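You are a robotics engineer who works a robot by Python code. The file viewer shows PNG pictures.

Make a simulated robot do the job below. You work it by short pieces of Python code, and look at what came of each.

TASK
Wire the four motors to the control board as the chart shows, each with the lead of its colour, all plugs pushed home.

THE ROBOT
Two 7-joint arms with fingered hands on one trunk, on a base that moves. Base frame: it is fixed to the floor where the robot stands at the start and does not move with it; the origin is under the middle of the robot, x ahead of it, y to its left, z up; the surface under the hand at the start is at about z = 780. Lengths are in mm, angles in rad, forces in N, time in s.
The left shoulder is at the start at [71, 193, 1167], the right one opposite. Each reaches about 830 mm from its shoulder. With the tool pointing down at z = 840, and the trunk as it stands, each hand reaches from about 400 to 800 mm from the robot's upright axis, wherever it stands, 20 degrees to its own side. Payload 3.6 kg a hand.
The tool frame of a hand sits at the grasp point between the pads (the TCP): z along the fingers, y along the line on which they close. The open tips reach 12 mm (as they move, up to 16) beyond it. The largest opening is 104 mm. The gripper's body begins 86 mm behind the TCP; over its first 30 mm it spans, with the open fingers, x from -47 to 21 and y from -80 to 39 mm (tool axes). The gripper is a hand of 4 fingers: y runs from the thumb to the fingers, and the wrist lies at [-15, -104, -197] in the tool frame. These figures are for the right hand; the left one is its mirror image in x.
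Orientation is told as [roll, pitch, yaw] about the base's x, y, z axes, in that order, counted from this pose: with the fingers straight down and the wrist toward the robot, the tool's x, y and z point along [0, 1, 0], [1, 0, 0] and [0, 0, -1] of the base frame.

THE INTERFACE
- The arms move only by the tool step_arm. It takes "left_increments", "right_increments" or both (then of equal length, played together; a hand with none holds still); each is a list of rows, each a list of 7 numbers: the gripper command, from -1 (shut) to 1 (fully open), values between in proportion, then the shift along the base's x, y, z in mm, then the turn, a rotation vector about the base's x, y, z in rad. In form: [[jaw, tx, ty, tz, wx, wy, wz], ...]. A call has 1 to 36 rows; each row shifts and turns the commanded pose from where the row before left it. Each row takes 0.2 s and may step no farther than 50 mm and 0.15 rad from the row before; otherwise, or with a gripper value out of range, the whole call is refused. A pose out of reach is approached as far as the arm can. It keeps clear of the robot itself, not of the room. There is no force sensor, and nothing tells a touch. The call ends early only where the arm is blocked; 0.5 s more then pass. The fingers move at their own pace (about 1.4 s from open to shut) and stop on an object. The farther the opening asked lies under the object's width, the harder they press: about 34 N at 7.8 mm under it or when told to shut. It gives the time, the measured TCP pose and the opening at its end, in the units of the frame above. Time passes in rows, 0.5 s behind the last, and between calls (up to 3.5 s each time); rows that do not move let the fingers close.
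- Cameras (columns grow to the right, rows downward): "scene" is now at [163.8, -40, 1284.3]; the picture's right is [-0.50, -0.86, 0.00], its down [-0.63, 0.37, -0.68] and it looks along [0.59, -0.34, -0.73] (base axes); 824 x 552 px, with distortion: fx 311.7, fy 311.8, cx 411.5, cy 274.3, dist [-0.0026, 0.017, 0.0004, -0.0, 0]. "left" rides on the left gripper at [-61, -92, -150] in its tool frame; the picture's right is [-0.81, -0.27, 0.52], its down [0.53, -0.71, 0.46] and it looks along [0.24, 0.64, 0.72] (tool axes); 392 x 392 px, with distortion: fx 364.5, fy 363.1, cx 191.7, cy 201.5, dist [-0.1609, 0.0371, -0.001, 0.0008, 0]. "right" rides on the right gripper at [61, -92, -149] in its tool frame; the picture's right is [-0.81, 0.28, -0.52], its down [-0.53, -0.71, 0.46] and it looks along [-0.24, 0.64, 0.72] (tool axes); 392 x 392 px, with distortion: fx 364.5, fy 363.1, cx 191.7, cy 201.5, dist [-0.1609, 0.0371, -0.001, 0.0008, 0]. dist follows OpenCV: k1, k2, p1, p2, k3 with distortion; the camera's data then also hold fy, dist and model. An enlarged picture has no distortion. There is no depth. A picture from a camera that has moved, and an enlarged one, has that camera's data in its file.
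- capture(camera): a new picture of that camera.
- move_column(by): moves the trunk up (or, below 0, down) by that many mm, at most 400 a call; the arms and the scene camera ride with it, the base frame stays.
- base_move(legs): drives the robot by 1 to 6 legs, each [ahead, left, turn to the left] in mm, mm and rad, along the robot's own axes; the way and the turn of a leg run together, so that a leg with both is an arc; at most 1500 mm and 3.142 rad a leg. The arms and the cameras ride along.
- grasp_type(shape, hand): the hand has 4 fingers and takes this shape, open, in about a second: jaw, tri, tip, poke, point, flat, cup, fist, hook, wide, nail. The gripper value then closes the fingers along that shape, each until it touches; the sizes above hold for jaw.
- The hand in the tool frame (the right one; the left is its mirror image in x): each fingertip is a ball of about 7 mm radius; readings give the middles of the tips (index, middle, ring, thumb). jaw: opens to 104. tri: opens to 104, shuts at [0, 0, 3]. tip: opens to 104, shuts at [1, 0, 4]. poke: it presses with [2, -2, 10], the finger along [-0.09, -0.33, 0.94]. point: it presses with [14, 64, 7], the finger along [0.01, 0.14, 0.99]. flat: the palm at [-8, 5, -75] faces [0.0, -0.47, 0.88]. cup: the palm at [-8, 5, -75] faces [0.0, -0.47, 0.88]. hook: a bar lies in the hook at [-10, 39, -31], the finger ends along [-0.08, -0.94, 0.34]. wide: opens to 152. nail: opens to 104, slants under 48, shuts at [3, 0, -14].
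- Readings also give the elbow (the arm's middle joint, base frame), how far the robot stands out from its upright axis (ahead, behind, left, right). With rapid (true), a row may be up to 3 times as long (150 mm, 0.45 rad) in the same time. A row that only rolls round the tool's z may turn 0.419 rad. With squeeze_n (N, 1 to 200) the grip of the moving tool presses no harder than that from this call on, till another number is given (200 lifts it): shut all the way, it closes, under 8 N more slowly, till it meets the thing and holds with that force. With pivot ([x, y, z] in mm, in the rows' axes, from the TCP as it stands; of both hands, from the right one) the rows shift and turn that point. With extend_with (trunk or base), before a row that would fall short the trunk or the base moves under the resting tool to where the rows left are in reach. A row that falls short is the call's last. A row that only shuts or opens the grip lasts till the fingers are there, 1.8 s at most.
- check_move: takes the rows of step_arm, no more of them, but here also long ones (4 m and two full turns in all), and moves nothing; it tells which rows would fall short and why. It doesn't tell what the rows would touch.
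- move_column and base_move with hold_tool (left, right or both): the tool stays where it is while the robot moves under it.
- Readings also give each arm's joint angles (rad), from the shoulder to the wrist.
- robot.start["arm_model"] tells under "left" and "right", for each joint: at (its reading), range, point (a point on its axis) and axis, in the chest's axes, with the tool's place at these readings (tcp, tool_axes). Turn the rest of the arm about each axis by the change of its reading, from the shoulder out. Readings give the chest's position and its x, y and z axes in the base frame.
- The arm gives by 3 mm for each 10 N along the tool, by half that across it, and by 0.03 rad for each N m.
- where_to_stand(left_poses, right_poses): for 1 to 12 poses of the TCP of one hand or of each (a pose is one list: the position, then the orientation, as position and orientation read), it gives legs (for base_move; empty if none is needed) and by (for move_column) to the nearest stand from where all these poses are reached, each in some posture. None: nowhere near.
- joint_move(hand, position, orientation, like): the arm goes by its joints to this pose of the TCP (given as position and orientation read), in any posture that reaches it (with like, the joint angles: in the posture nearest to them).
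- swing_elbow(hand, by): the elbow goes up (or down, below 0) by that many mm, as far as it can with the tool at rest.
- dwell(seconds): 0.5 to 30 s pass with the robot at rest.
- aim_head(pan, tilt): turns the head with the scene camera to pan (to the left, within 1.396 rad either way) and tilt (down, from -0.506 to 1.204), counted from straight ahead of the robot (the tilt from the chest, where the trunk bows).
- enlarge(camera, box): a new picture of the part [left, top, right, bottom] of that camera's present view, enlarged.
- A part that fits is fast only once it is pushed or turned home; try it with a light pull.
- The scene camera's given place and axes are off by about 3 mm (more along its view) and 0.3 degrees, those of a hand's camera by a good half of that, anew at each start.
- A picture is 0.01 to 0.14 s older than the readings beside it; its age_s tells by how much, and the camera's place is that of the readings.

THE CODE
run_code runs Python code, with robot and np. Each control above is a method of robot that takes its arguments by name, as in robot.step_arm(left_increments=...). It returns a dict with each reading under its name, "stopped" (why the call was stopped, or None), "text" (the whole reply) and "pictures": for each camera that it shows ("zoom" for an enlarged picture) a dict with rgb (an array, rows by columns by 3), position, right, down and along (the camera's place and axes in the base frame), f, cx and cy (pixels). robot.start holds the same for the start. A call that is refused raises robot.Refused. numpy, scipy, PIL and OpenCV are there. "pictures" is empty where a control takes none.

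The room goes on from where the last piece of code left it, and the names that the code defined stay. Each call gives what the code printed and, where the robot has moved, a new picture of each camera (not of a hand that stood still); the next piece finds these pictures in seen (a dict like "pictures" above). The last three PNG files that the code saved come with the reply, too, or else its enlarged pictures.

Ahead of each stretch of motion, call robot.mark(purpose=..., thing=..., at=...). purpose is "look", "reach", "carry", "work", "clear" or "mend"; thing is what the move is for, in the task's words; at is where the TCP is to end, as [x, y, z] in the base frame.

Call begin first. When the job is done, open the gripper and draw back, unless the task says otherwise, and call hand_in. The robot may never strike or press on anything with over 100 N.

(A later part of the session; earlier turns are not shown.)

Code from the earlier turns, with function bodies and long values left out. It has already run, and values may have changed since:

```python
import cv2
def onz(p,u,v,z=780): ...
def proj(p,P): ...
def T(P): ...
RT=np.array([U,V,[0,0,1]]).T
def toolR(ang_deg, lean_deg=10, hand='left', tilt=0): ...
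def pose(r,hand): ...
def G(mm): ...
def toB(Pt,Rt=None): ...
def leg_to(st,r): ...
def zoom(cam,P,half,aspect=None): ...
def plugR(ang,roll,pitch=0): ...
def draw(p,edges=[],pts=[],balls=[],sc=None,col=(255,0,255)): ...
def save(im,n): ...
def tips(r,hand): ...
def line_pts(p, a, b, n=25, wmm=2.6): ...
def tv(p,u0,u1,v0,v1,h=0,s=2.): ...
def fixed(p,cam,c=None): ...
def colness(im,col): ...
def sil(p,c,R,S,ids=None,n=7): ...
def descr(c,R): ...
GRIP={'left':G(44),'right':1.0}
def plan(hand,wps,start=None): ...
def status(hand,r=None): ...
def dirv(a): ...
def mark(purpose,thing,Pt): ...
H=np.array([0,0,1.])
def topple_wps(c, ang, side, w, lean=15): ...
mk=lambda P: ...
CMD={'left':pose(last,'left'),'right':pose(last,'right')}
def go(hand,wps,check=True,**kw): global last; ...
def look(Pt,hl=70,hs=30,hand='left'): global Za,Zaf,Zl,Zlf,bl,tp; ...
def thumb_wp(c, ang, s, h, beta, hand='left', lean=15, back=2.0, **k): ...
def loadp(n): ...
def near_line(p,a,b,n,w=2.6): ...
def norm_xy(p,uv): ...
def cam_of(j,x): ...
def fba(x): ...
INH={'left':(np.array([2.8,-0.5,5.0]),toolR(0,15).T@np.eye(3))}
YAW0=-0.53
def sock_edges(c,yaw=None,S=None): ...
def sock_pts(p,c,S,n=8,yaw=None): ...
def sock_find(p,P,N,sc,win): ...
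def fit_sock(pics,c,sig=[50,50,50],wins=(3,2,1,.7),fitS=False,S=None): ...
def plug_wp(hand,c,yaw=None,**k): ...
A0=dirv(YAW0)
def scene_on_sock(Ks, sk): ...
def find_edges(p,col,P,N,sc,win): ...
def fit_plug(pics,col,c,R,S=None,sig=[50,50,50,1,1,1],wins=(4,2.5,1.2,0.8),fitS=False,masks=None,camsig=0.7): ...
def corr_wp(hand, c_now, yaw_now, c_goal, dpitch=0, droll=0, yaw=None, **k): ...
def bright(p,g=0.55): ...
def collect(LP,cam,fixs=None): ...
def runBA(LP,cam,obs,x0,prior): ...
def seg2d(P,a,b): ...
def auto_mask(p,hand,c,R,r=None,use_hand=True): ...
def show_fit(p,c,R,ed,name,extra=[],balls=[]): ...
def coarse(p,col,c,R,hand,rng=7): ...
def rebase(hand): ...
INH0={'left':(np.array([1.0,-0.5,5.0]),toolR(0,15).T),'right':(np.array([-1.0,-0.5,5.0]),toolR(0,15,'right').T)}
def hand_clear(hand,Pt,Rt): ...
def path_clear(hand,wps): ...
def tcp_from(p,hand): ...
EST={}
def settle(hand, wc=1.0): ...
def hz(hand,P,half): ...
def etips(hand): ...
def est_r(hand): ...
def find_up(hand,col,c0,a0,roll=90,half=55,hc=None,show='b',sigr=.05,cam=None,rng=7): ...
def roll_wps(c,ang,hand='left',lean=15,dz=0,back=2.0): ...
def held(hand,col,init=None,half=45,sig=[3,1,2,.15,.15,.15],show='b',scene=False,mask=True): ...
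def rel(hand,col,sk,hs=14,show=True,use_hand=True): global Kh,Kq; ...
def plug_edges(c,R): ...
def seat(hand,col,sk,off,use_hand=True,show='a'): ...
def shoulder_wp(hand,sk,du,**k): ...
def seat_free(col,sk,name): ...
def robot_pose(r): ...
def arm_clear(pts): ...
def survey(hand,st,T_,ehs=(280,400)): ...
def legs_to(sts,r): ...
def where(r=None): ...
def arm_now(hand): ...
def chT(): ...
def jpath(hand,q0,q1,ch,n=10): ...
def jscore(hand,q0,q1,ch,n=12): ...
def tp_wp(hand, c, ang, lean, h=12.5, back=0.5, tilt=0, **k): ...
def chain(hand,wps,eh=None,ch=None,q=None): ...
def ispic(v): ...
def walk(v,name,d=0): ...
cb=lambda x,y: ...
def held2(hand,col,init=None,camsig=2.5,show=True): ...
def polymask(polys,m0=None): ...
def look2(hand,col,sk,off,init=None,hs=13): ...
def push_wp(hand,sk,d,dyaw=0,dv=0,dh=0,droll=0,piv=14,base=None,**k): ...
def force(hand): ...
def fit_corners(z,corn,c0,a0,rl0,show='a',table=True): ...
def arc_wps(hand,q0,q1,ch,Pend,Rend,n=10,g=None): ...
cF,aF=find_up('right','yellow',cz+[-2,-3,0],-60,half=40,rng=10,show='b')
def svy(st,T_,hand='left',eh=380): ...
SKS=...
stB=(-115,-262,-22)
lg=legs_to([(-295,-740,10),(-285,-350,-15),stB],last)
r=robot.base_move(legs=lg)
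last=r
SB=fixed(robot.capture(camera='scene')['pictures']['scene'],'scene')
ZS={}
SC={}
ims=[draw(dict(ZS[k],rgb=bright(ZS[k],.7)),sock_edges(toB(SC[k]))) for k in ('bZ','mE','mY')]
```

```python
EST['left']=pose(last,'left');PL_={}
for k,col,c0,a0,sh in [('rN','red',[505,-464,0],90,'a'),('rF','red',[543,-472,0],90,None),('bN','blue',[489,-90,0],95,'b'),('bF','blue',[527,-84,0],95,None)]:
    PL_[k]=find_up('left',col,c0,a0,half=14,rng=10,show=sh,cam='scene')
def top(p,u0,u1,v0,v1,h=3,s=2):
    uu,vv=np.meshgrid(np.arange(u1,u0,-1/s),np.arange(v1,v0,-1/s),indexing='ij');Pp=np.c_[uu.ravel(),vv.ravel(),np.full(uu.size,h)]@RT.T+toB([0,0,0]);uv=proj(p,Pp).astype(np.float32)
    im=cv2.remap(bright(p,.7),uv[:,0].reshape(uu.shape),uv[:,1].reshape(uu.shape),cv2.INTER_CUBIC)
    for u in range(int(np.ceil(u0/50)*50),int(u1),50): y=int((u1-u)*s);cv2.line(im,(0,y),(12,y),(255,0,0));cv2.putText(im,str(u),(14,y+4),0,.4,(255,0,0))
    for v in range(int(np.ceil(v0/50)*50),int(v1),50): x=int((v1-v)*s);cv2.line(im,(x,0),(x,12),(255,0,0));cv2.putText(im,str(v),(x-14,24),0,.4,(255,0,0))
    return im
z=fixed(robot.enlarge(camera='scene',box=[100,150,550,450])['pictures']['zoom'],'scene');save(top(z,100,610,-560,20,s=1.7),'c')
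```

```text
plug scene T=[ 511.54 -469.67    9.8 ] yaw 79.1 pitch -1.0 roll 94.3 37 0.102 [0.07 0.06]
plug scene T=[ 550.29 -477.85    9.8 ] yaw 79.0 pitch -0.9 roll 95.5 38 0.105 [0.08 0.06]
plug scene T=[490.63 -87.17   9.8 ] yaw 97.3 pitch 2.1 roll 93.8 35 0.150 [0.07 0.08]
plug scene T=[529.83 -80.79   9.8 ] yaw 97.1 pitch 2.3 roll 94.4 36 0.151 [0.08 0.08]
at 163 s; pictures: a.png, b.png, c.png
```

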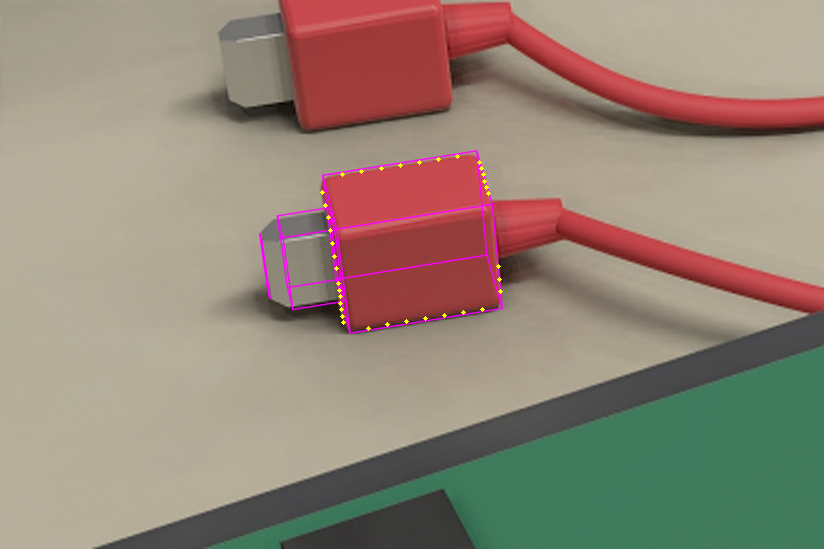

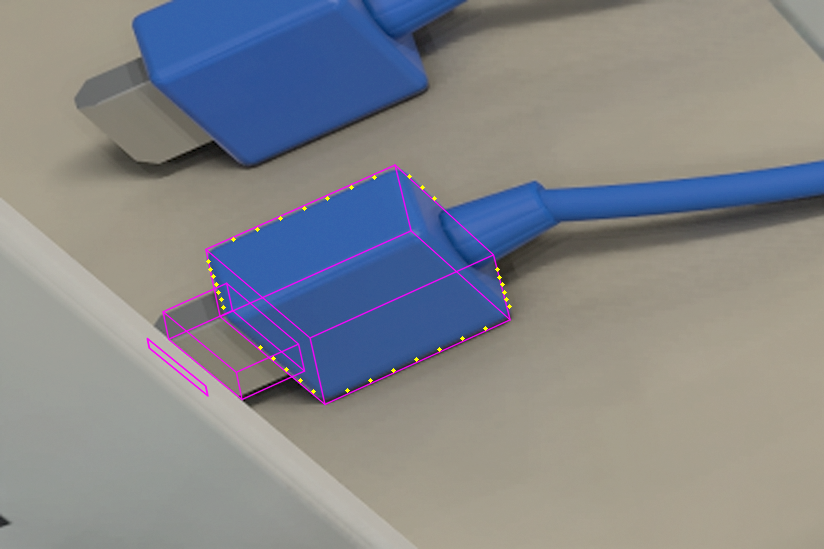

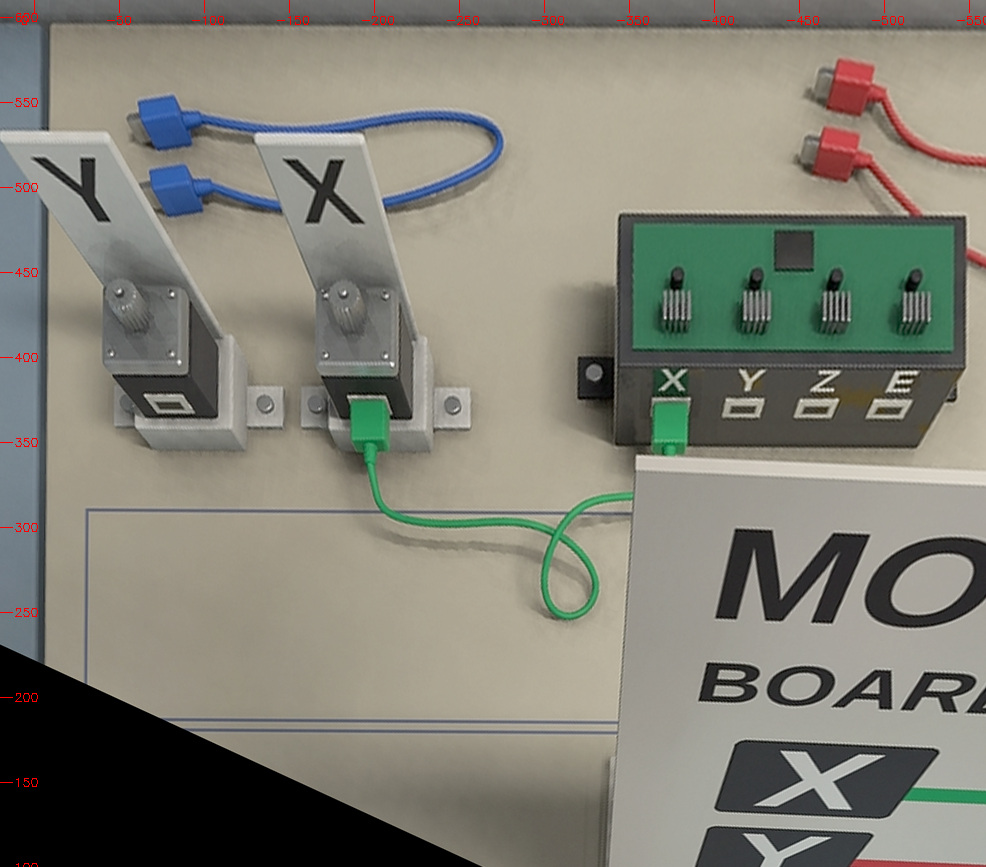

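```python
def seat2(col,sk,name=None):
    z=fixed(zoom('scene',toB(sk-A0*8),14),'scene');c0=toB(sk-A0*11.5);R0_=RT@plugR(YAW0,0)
    c=coarse(z,col,c0,R0_,'left',5)
    c,R,S,i2=fit_plug([z],col,c,R0_,sig=[5,5,.01,.03,.03,.05],wins=(2.5,2,1.2,.7,.5),masks=[auto_mask(z,'left',c,R0_,None,False)])
    s_=T(fit_sock([z],c+RT@A0*11.5,sig=[50,50,.001],wins=(1.5,1,.7)))
    print(col,descr(c,R),'c-sk',T(c)-s_,i2['n'],'%.3f'%i2['rms'])
    if name: show_fit(z,c,R,i2['edges'][0],name,extra=sock_edges(toB(s_)))
seat2('green',np.array([348,-205,37.2]),'a');seat2('green',np.array([346.5,-371,37.2]),'b');seat2('yellow',np.array([343.7,-764,37.2]),'c')
```

```text
sock [ 347.9  -206.81   37.2 ] S [21.  14.4] n 21 rms 0.068 sd [0.04 0.03 0.  ]
green T=[ 336.21 -207.11   37.2 ] yaw -2.5 pitch -0.2 roll -1.6 c-sk [-11.69  -0.3   -0.  ] 36 0.132
sock [ 346.78 -371.08   37.2 ] S [21.  14.4] n 23 rms 0.057 sd [0.04 0.03 0.  ]
green T=[ 334.88 -370.83   37.2 ] yaw -0.2 pitch -0.5 roll 0.5 c-sk [-11.89   0.25   0.  ] 36 0.120
sock [ 343.93 -764.47   37.2 ] S [21.  14.4] n 19 rms 0.070 sd [0.04 0.08 0.  ]
yellow T=[ 331.76 -764.23   37.2 ] yaw 2.2 pitch 0.4 roll -3.3 c-sk [-12.17   0.24   0.  ] 35 0.123
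at 163 s; pictures: a.png, b.png, c.png
```

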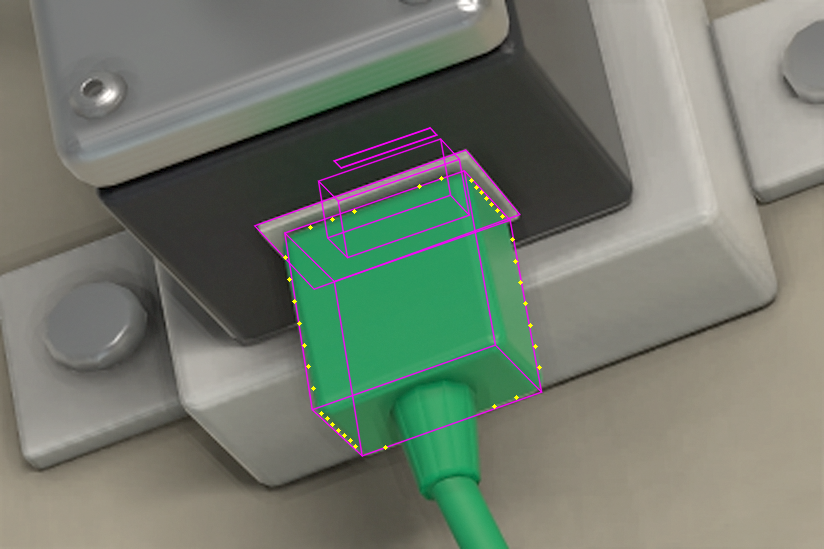

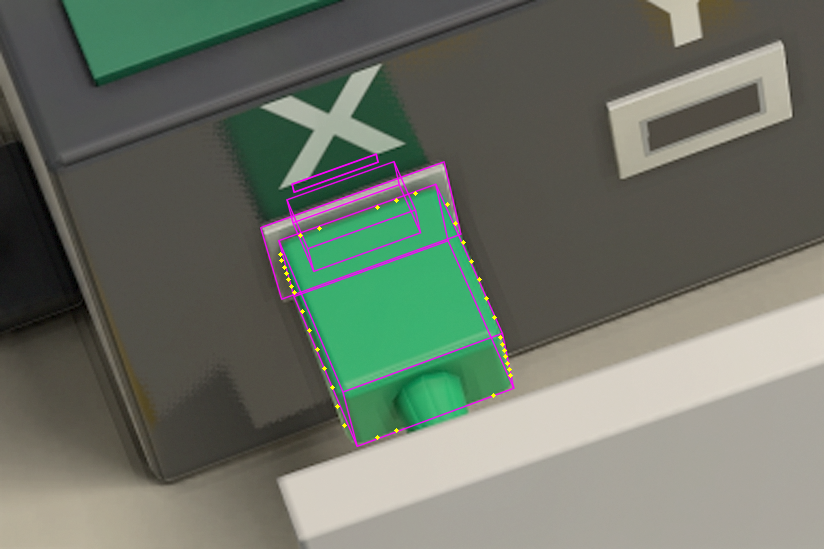

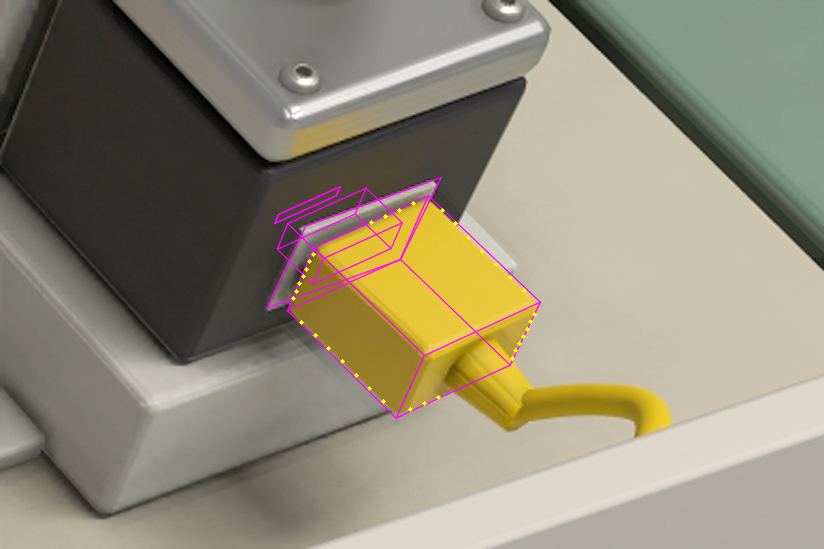

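```python
INH['left']=INH0['left'];GRIP['left']=GRIP.get('left',G(25))
cF=np.array([282.6,-517,0]);aF=-61
wps=[dict(p=[345,-20,250],R=toolR(65,5,'left')),dict(p=[335,-220,205],R=toolR(15,10,'left')),dict(p=[290,-430,110],R=toolR(-40,15,'left',15),g=G(17))]
rest=[thumb_wp(cF,aF,3.3,47,25,'left',g=G(17))]
path_clear('left',wps+rest);chain('left',wps+rest)
print(robot.check_move(left_increments=plan('left',wps+rest,CMD['left']))['text'])
```

```text
rows 26 least room to chart ('wrist', np.float64(94.78553596799978)) row 25
[345 -20 250] e 0.0 [ 2.47  2.   -1.59  2.41  1.42 -1.34  0.34] el [ 45. 200. 345.] wr [249.  22. 448.] arm 255 cam 282
[ 335 -220  205] e 0.0 [ 2.28  1.45 -1.72  2.42  1.43 -0.95  0.04] el [197. 150. 394.] wr [ 289. -124.  402.] arm 255 cam 179
[ 290 -430  110] e 0.0 [ 2.07  0.55 -1.78  1.98  1.47 -0.93 -0.56] el [335. -87. 381.] wr [ 294. -368.  325.] arm 165 wrist 105
[ 270. -521.   43.] e 0.0 [ 1.97  0.14 -1.85  1.6   1.47 -0.98 -0.9 ] el [ 317. -211.  348.] wr [ 263. -483.  263.] arm 155 wrist 95
every row is in reach
left fingertips at the last pose, as now bent (base frame): [[589.0, -440.0, 810.0], [586.0, -436.0, 867.0], [590.0, -449.0, 879.0], [622.0, -424.0, 828.0]]
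at 163 s; pictures: scene
```

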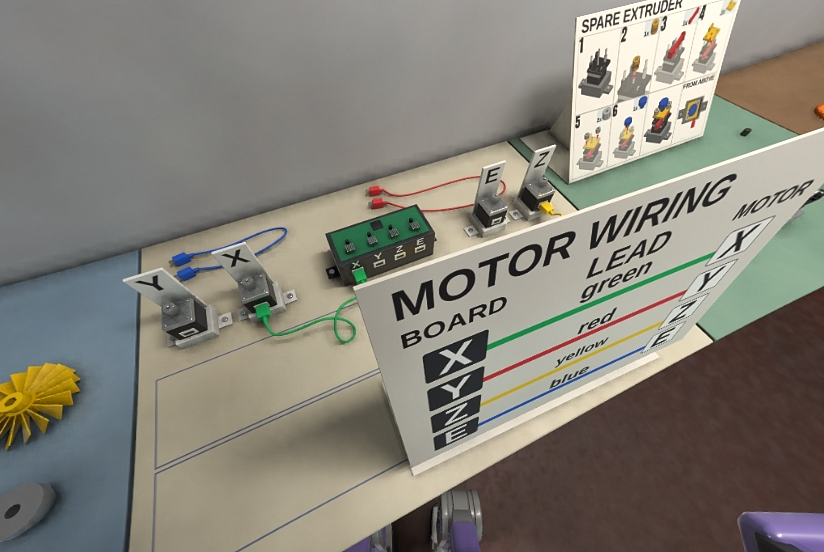

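```python
wps[-1]=dict(p=[280,-480,90],R=toolR(-50,15,'left',18),g=G(17))
go('left',wps);arm_now('left');settle('left')
c_,a_=find_up('left','yellow',cF,aF,half=40,rng=8,show='a')
```

```text
t=167.8 left TCP [278.02, -480.48, 89.3] ang -54.8 lean 14.1 tilt -17.9 w 16.8 el [ 331.97 -157.56  399.7 ] q [2.143, 0.319, -1.915, 1.796, 1.602, -0.84, -0.738] stop None
   meas-cmd [-1.98, -0.48, -0.7] [0.08, 0.23, -0.12]
arm: shoulder [  22.59 -111.19  385.57] elbow [ 332.17 -157.61  399.52] wrist [ 286.74 -427.97  306.78] centreline room 164
   est [278.68, -480.03, 89.86] est-cmd [-1.32, -0.03, -0.14] cam-read [0.0, 0.9, 1.0]
plug left T=[ 282.28 -519.42    9.8 ] yaw -60.3 pitch 0.5 roll 80.8 27 0.146 [0.09 0.19]
at 168 s; pictures: scene, left, a.png
```

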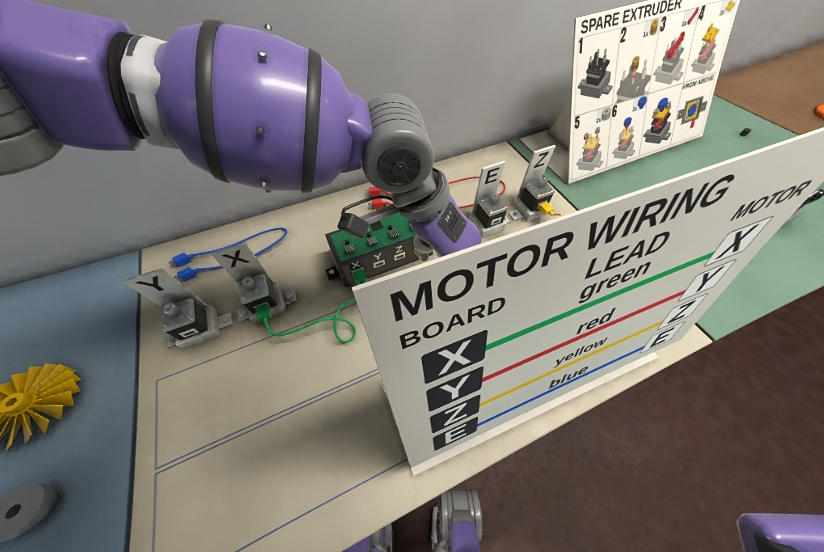

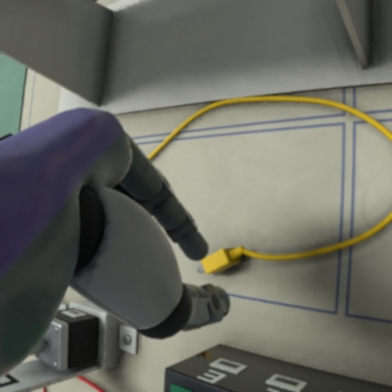

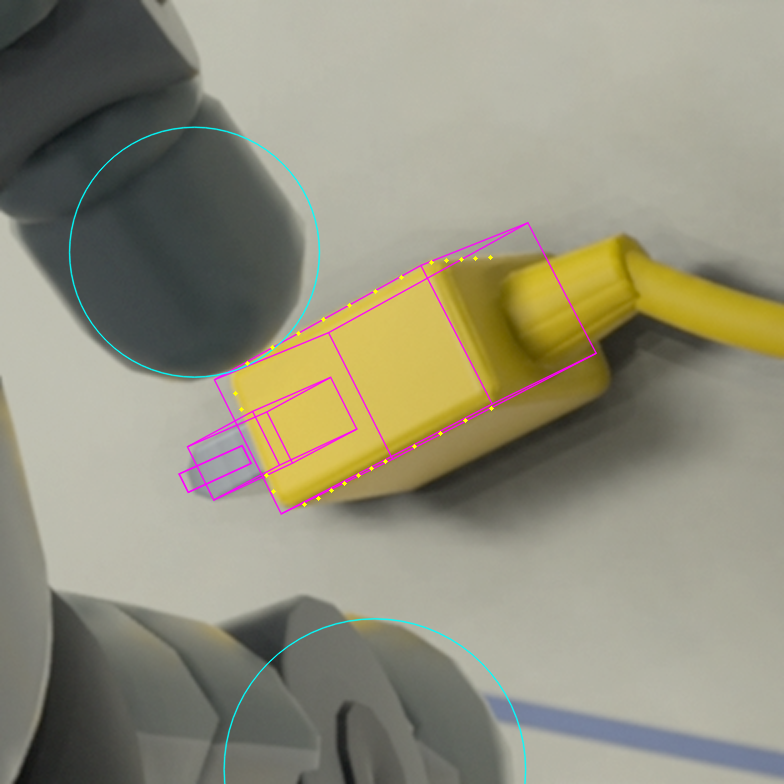

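```python
z=hz('left',toB(cF+9.8*H),40);save(cv2.resize(bright(z,.7),None,fx=2,fy=2,interpolation=cv2.INTER_CUBIC),'a')
c,R,S,inf=fit_plug([z],'yellow',toB(cF+9.8*H+np.array([1.5,-1.5,0])),RT@plugR(-61,90),sig=[20,20,.01,.002,.002,.1],wins=(1.5,1.,.7),masks=[auto_mask(z,'left',toB(cF+9.8*H),RT@plugR(-61,90),est_r('left'))]);print(descr(c,R),inf['rms']);show_fit(z,c,R,inf['edges'][0],'a')
SL={}
for k,n in (('bZ','b'),('bE','c')):
    zz=hz('left',toB(SKS[k]),33);SL[k]=T(fit_sock([zz],toB(SKS[k]),sig=[50,50,.001],wins=(4,3,2,1,.7)));save(draw(dict(zz,rgb=bright(zz,.7)),sock_edges(toB(SL[k]))),n)
    o_=fit_sock([zz,ZS[k]],toB(SKS[k]),wins=(3,2,1,.7))
```

```text
T=[ 283.1  -518.44    9.8 ] yaw -60.5 pitch 0.0 roll 90.0 0.14324404921747586
sock [ 347.93 -451.61   37.2 ] S [21.  14.4] n 32 rms 0.153 sd [0.04 0.04 0.  ]
sock [ 347.99 -451.61   34.49] S [21.  14.4] n 56 rms 0.163 sd [0.09 0.06 0.15]
sock [ 347.68 -491.73   37.2 ] S [21.  14.4] n 32 rms 0.151 sd [0.04 0.06 0.  ]
sock [ 347.66 -491.66   34.54] S [21.  14.4] n 55 rms 0.167 sd [0.07 0.06 0.12]
at 168 s; pictures: a.png, b.png, c.png
```

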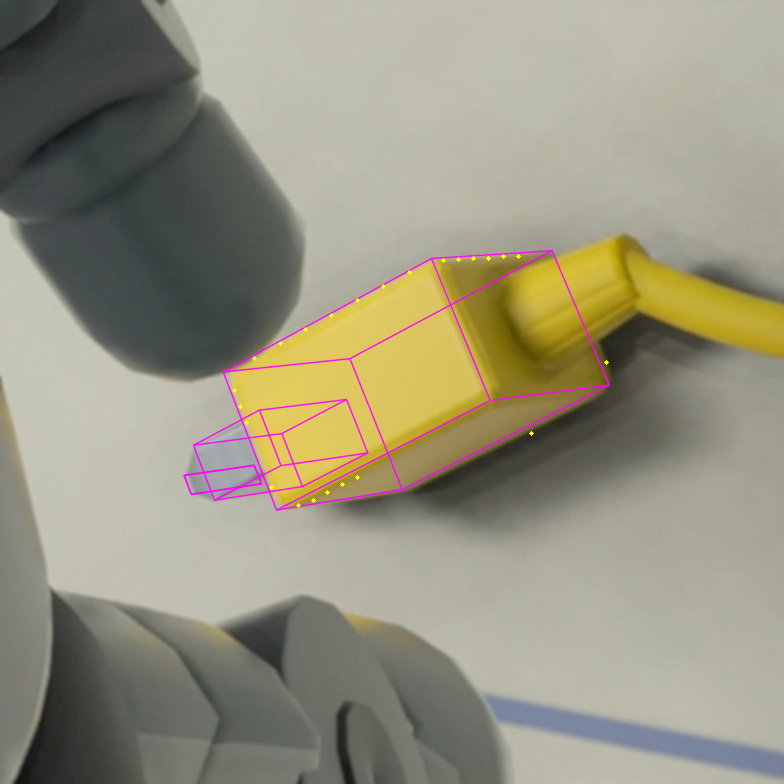

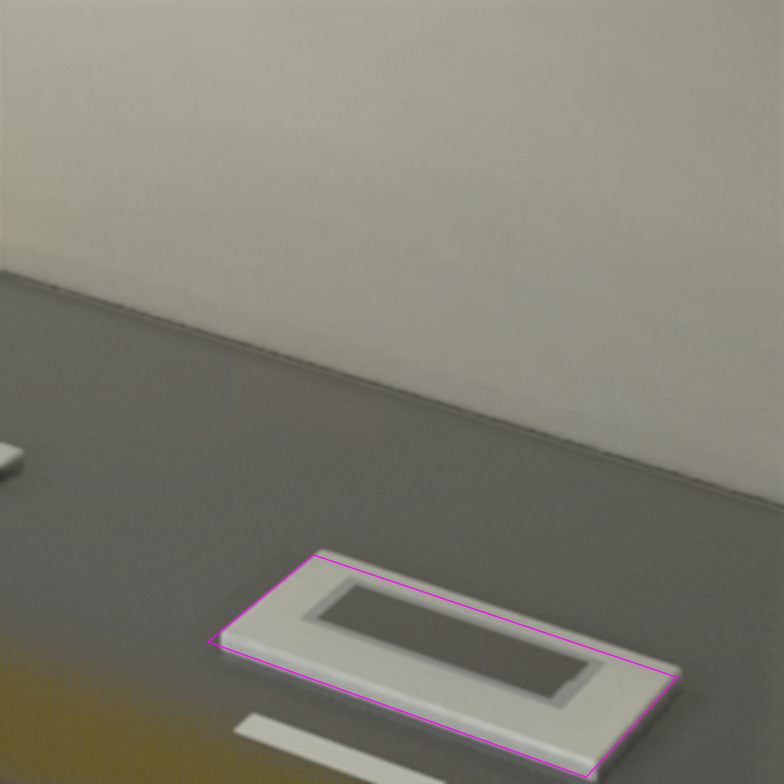

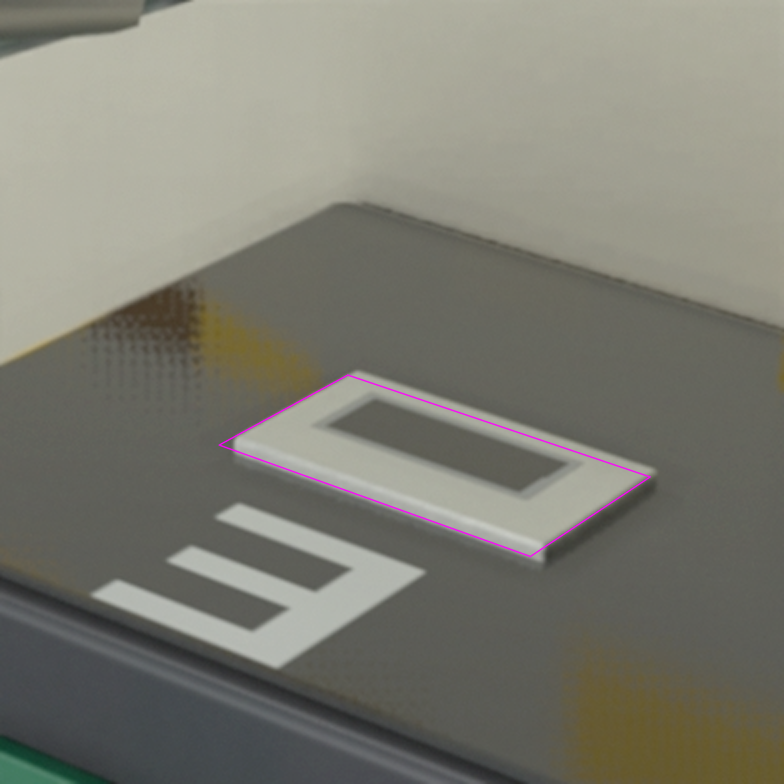

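```python
cF=np.array([283.1,-518.4,0]);aF=-60.5
mark('work','yellow lead, second plug',cF+12*H)
wps=[thumb_wp(cF,aF,3.3,42,25,'left',g=G(17)),dict(n=1)]+roll_wps(cF,aF,'left')
path_clear('left',wps)
go('left',wps,squeeze_n=15);settle('left',0);print(last['left_fingertips'],T(etips('left'))[[0,3]])
save(bright(hz('left',EST['left'][0],55),.7),'b')
ci,Ri=held('left','yellow',INH0['left'],show='a')
```

```text
rows 16 least room to chart ('wrist', np.float64(96.25585323096874)) row 1
t=171.3 left TCP [289.7, -512.63, 10.9] ang -60.5 lean 15.5 tilt -0.1 w 16.1 el [ 316.44 -155.42  291.9 ] q [1.763, 0.311, -1.714, 1.384, 1.95, -0.864, -1.517] stop None
   meas-cmd [0.41, -0.95, 4.91] [-0.43, -0.31, 0.06]
   est [288.96, -512.16, 12.38] est-cmd [-0.33, -0.48, 6.38] cam-read [-1.5, 0.9, 3.0]
[[0.0, 13.4, 4.6], [8.7, -2.7, -48.5], [24.8, -6.8, -55.9], [-0.7, -17.3, 2.8]] [[ 277.91 -519.84    7.96]
 [ 304.05 -503.7     9.48]]
held T=[ 290.64 -512.16    9.12] yaw -65.1 pitch 8.3 roll 1.1 in tool [-0.07 -1.47  3.35] n 24 rms 0.079 sd [0.4  0.97 0.99] [1.1  1.39 0.99]
tips [0.0, 13.4, 4.6] [-0.7, -17.3, 2.8] [7.96 9.48]
at 171 s; pictures: scene, left, b.png, a.png
```

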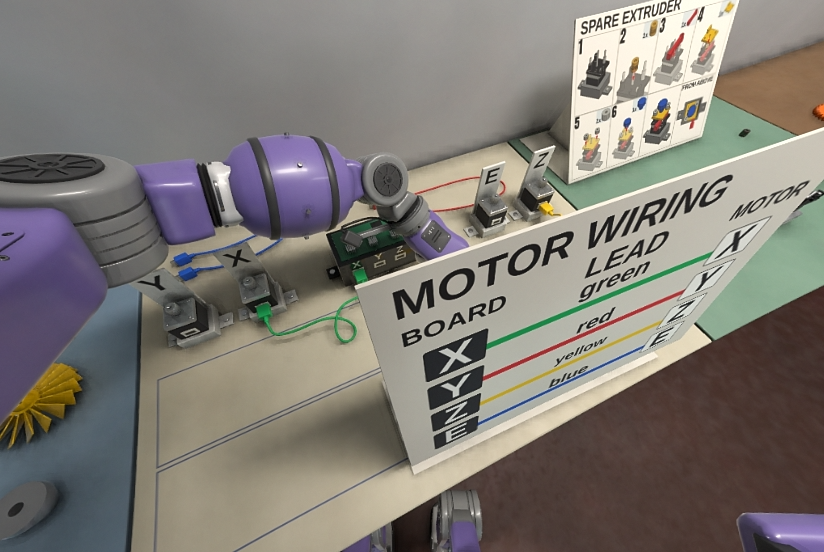

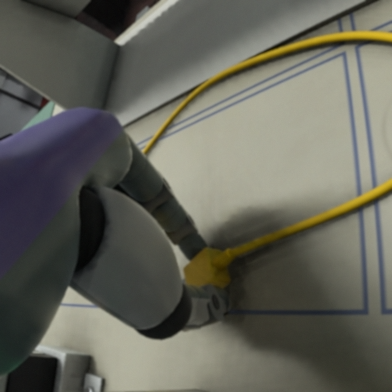

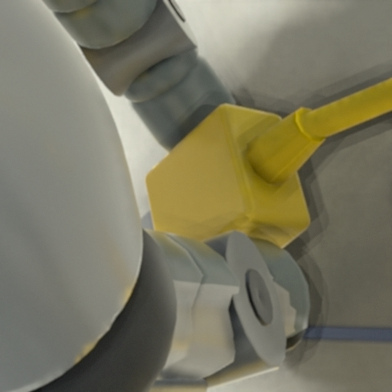

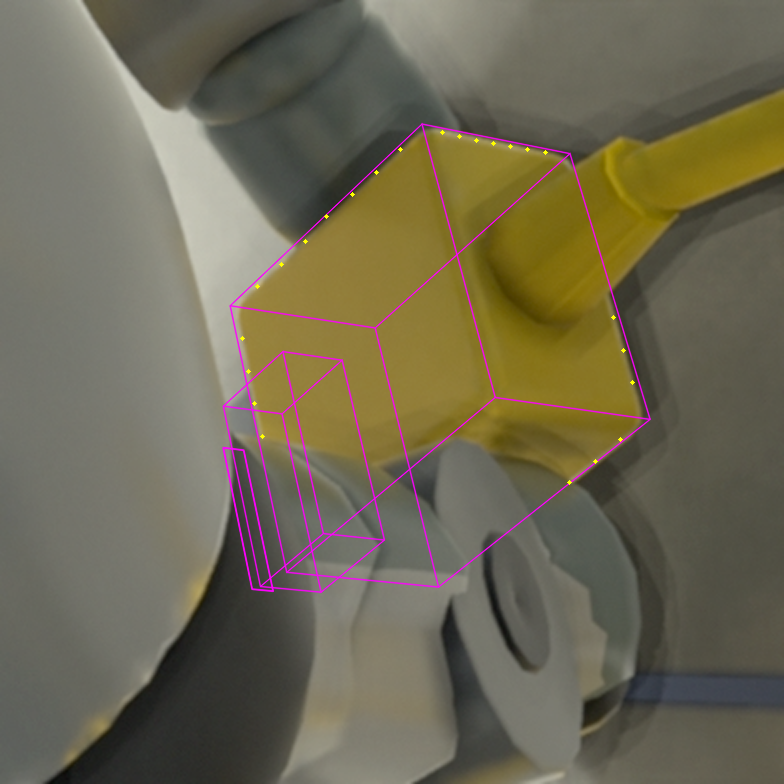

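```python
INH['left']=(ci,Ri);sk=np.array([347.6,-451.5,37.2])
mark('carry','yellow lead plug to board Z',sk-A0*11.5+5*H)
w=plug_wp('left',sk-A0*32)
wps=[dict(d=4.5*H,g=G(13),n=1),dict(n=2),dict(d=12*H,n=1),plug_wp('left',[296,-480,36],yaw=-28),w]
path_clear('left',wps)
go('left',wps,squeeze_n=18);arm_now('left');settle('left')
INH['left']=held('left','yellow',INH['left'],show='a');save(bright(hz('left',EST['left'][0],45),.7),'b');save(bright(zoom('scene',toB(sk-A0*15),20),.7),'c')
```

```text
rows 14 least room to chart ('wrist', np.float64(76.92865818643392)) row 13
t=175.1 left TCP [313.13, -453.6, 39.3] ang 5.2 lean 23.6 tilt 1.8 w 14.4 el [306.41 -72.67 262.  ] q [1.613, 0.572, -1.632, 2.051, 0.412, -1.03, 0.487] stop None
   meas-cmd [-1.29, -0.95, -1.04] [0.01, 0.14, 0.3]
arm: shoulder [  21.15 -110.73  384.79] elbow [306.18 -69.12 261.37] wrist [ 240.33 -348.23  222.47] centreline room 136
   est [314.02, -453.39, 39.77] est-cmd [-0.4, -0.73, -0.57] cam-read [1.4, -0.3, 0.4]
held T=[ 314.12 -451.38   37.16] yaw 1.5 pitch 0.0 roll 1.5 in tool [-0.79 -2.08  2.43] n 21 rms 0.051 sd [0.74 0.71 0.78] [1.49 1.2  0.99]
tips [0.0, 13.4, 4.6] [0.8, -16.4, 2.8] [36.01 36.99]
at 175 s; pictures: scene, left, a.png, b.png, c.png
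```

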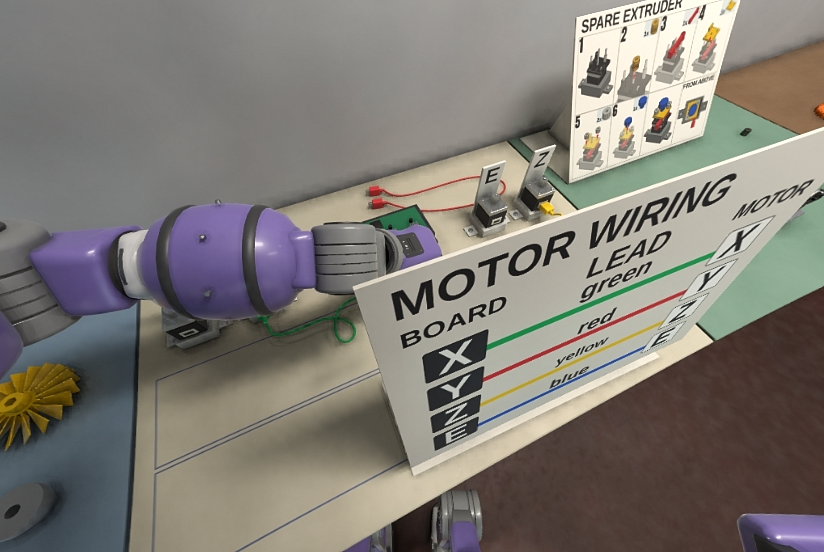

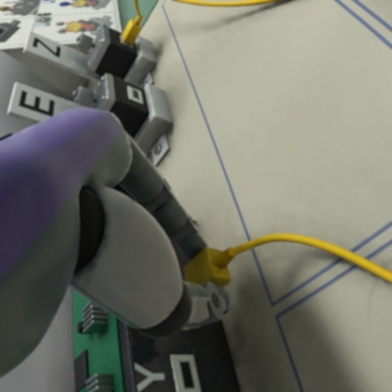

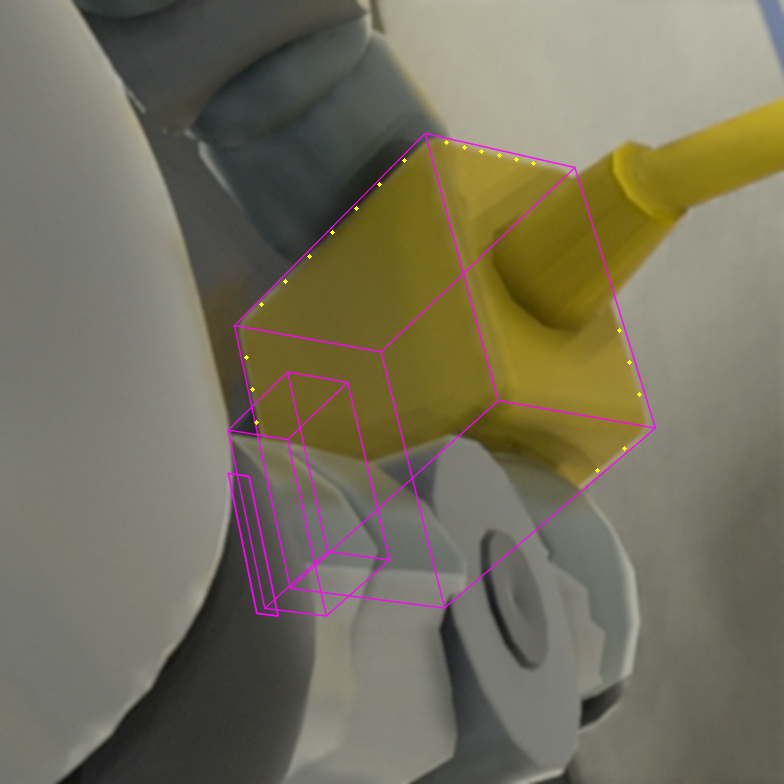

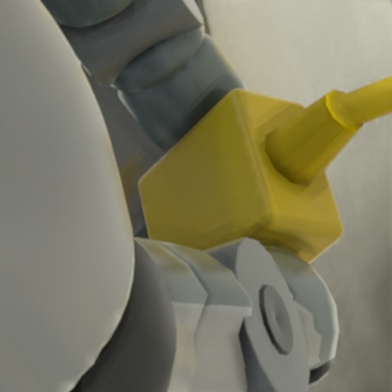

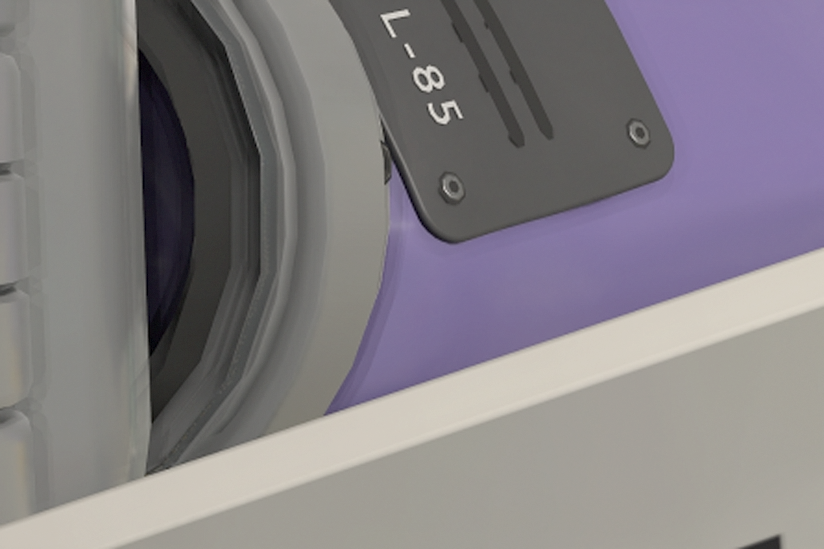

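```python
zz=hz('left',toB(SKS['bY']),33);sY=T(fit_sock([zz],toB(SKS['bY']),sig=[50,50,.001],wins=(3,2,1,.7)));save(draw(dict(zz,rgb=bright(zz,.7)),sock_edges(toB(sY))),'a')
sY2=T(fit_sock([zz],toB(SKS['bY']),sig=[.001,50,50],wins=(3,2,1,.7)))
zE=hz('left',toB(SKS['mE']),33);sE=T(fit_sock([zE],toB(SKS['mE']),sig=[50,50,.001],wins=(5,3,2,1,.7)));save(draw(dict(zE,rgb=bright(zE,.7)),sock_edges(toB(sE))),'b')
P,R=EST['left'];c=P+R@INH['left'][0];d=c-zz['position'];d/=np.linalg.norm(d);print(RT.T@d,R.T@d,T(zz['position']))
```

```text
sock [ 347.94 -411.35   37.2 ] S [21.  14.4] n 24 rms 0.020 sd [0.04 0.04 0.  ]
sock [ 347.8 -411.3   37.3] S [21.  14.4] n 23 rms 0.018 sd [0.   0.04 0.03]
sock [ 345.94 -656.53   37.2 ] S [21.  14.4] n 32 rms 0.039 sd [0.04 0.1  0.  ]
[ 0.65 -0.45 -0.61] [0.32 0.48 0.82] [ 192.5  -366.77  150.04]
at 175 s; pictures: a.png, b.png
```

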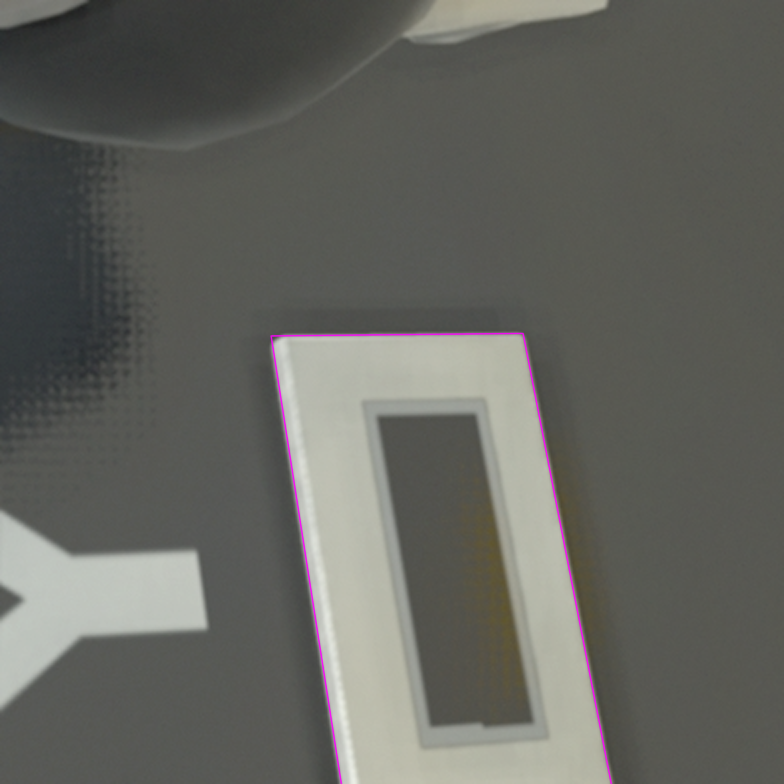

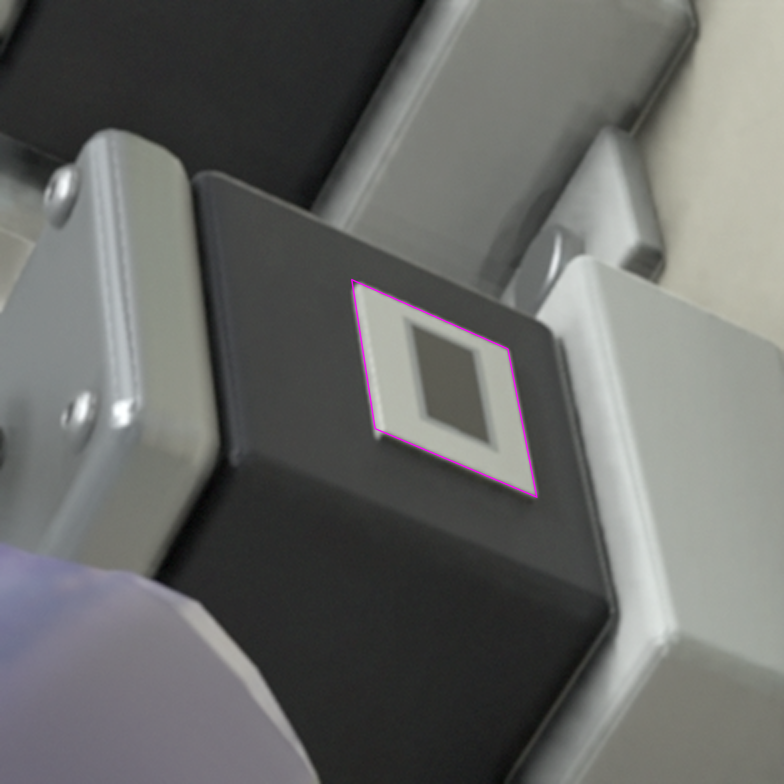

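```python
sk=np.array([347.6,-451.4,36.95])
cn=T(c+d*0.7);print(cn)
mark('work','yellow lead plug into board Z',sk-A0*12+3*H)
w1=corr_wp('left',cn,1.5,sk-A0*23,droll=1.2)
go('left',[dict(w1,n=2),push_wp('left',sk,4,base=w1,n=1),push_wp('left',sk,10,dyaw=-2,base=w1,g=G(11),n=2),dict(n=1)],squeeze_n=22);settle('left',0)
def look1(hand,col,sk,init=None,nb=None,sig=[2,2,1,.06,.06,.06]):
    P,R=EST[hand];c0,R0_=INH[hand] if init is None else init;c=P+R@c0;Rp=R@R0_;r=est_r(hand)
    zh=hz(hand,c,45);c1,R1,S,i1=fit_plug([zh],col,c,Rp,sig=sig,wins=(3,2,1.2,.7,.5),masks=[auto_mask(zh,hand,c,Rp,r,False)])
    o=T(zh['position']);dd=T(c1)-o;off=np.zeros(3)
    if nb is not None:
        zz=hz(hand,toB(nb),33);off=T(fit_sock([zz],toB(nb),sig=[50,50,.001],wins=(3,2,1,.7)))-nb
    ch_=o+dd*(sk[2]-o[2])/dd[2]
    print('hand ',descr(c1,R1),'c-sk',T(c1)-sk-off,'at socket height',ch_-sk-off,'in tool',R.T@(c1-P),'rms %.3f'%i1['rms'],last[hand+'_fingertips'][0],last[hand+'_fingertips'][3]);show_fit(zh,c1,R1,i1['edges'][0],'a',extra=sock_edges(toB(sk+off)))
    save(bright(zh,.6),'b');force(hand);return (R.T@(c1-P),R.T@R1)
I1=look1('left','yellow',sk,nb=SKS['bY'])
```

```text
[ 314.58 -451.7    36.74]
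t=176.8 left TCP [331.88, -451.05, 40.3] ang 1.1 lean 23.6 tilt 2.8 w 14.1 el [308.3  -56.66 272.3 ] q [1.648, 0.614, -1.642, 2.002, 0.487, -0.888, 0.38] stop None
   meas-cmd [-2.05, 1.49, 0.28] [0.36, -0.03, -0.3]
   est [332.75, -451.6, 40.52] est-cmd [-1.18, 0.95, 0.5] cam-read [1.7, -1.1, 0.4]
sock [ 347.62 -410.4    37.2 ] S [21.  14.4] n 32 rms 0.146 sd [0.05 0.03 0.  ]
hand  T=[ 328.93 -450.47   37.95] yaw -1.4 pitch 0.0 roll -0.9 c-sk [-18.49   0.12   1.  ] at socket height [-17.48  -0.74   0.  ] in tool [-4.51 -1.25  0.76] rms 0.095 [-2.3, 9.8, 3.4] [-0.8, -12.3, 1.9]
F about [-7.  6.  0.]
at 177 s; pictures: scene, left, a.png, b.png
```

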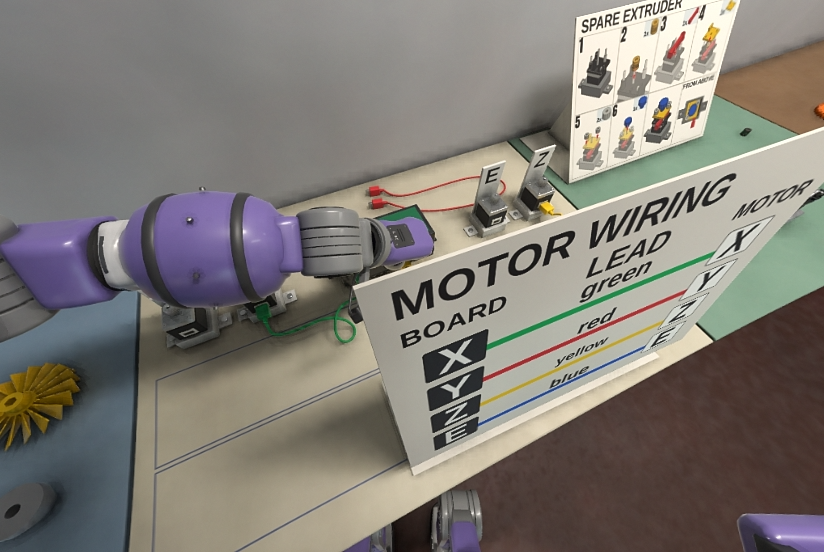

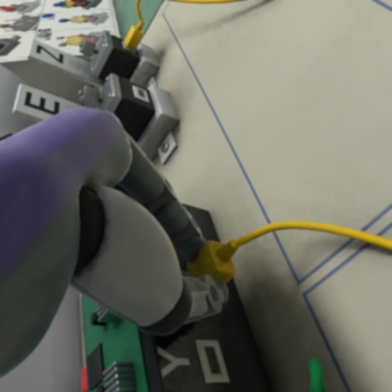

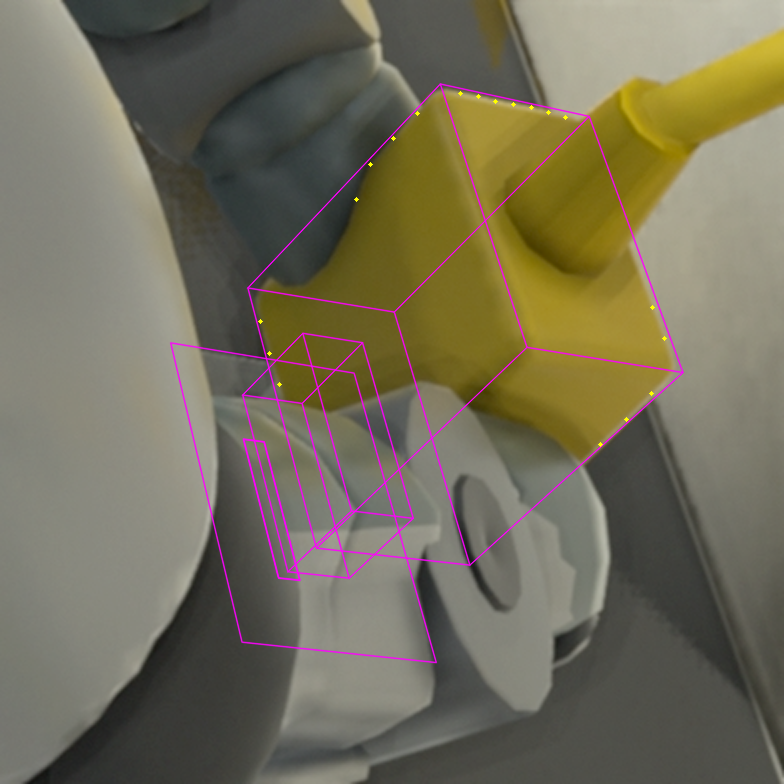

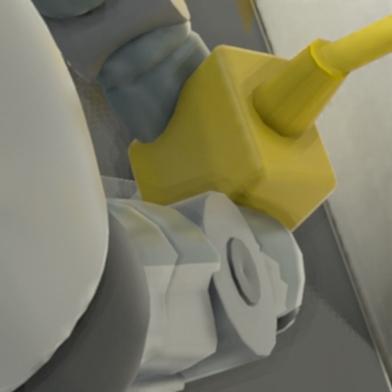

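```python
w1=push_wp('left',sk,0,dv=.8,g=G(7.5),n=2)
go('left',[w1,push_wp('left',sk,6,dyaw=-1,base=w1,n=3),dict(n=1)],squeeze_n=24);settle('left',0)
I1=look1('left','yellow',sk,init=I1,nb=SKS['bY'])
```

```text
t=178.5 left TCP [338.37, -451.82, 38.8] ang 0.6 lean 23.6 tilt 3.0 w 11.6 el [309.37 -56.27 272.2 ] q [1.653, 0.621, -1.646, 1.988, 0.503, -0.859, 0.358] stop None
   meas-cmd [-1.55, -0.02, -1.22] [0.13, -0.03, 0.13]
   est [338.16, -452.67, 39.88] est-cmd [-1.76, -0.86, -0.14] cam-read [-0.4, -1.7, 2.2]
sock [ 347.86 -411.26   37.2 ] S [21.  14.4] n 32 rms 0.164 sd [0.05 0.04 0.  ]
hand  T=[ 329.24 -451.19   37.25] yaw 1.3 pitch -0.7 roll -3.4 c-sk [-18.42   0.27   0.3 ] at socket height [-18.14   0.     0.  ] in tool [-9.21 -1.5  -1.25] rms 0.101 [-3.5, 9.2, 3.3] [-4.1, -12.4, 2.2]
F about [-11.  -6.  -3.]
at 178 s; pictures: scene, left, a.png, b.png
```

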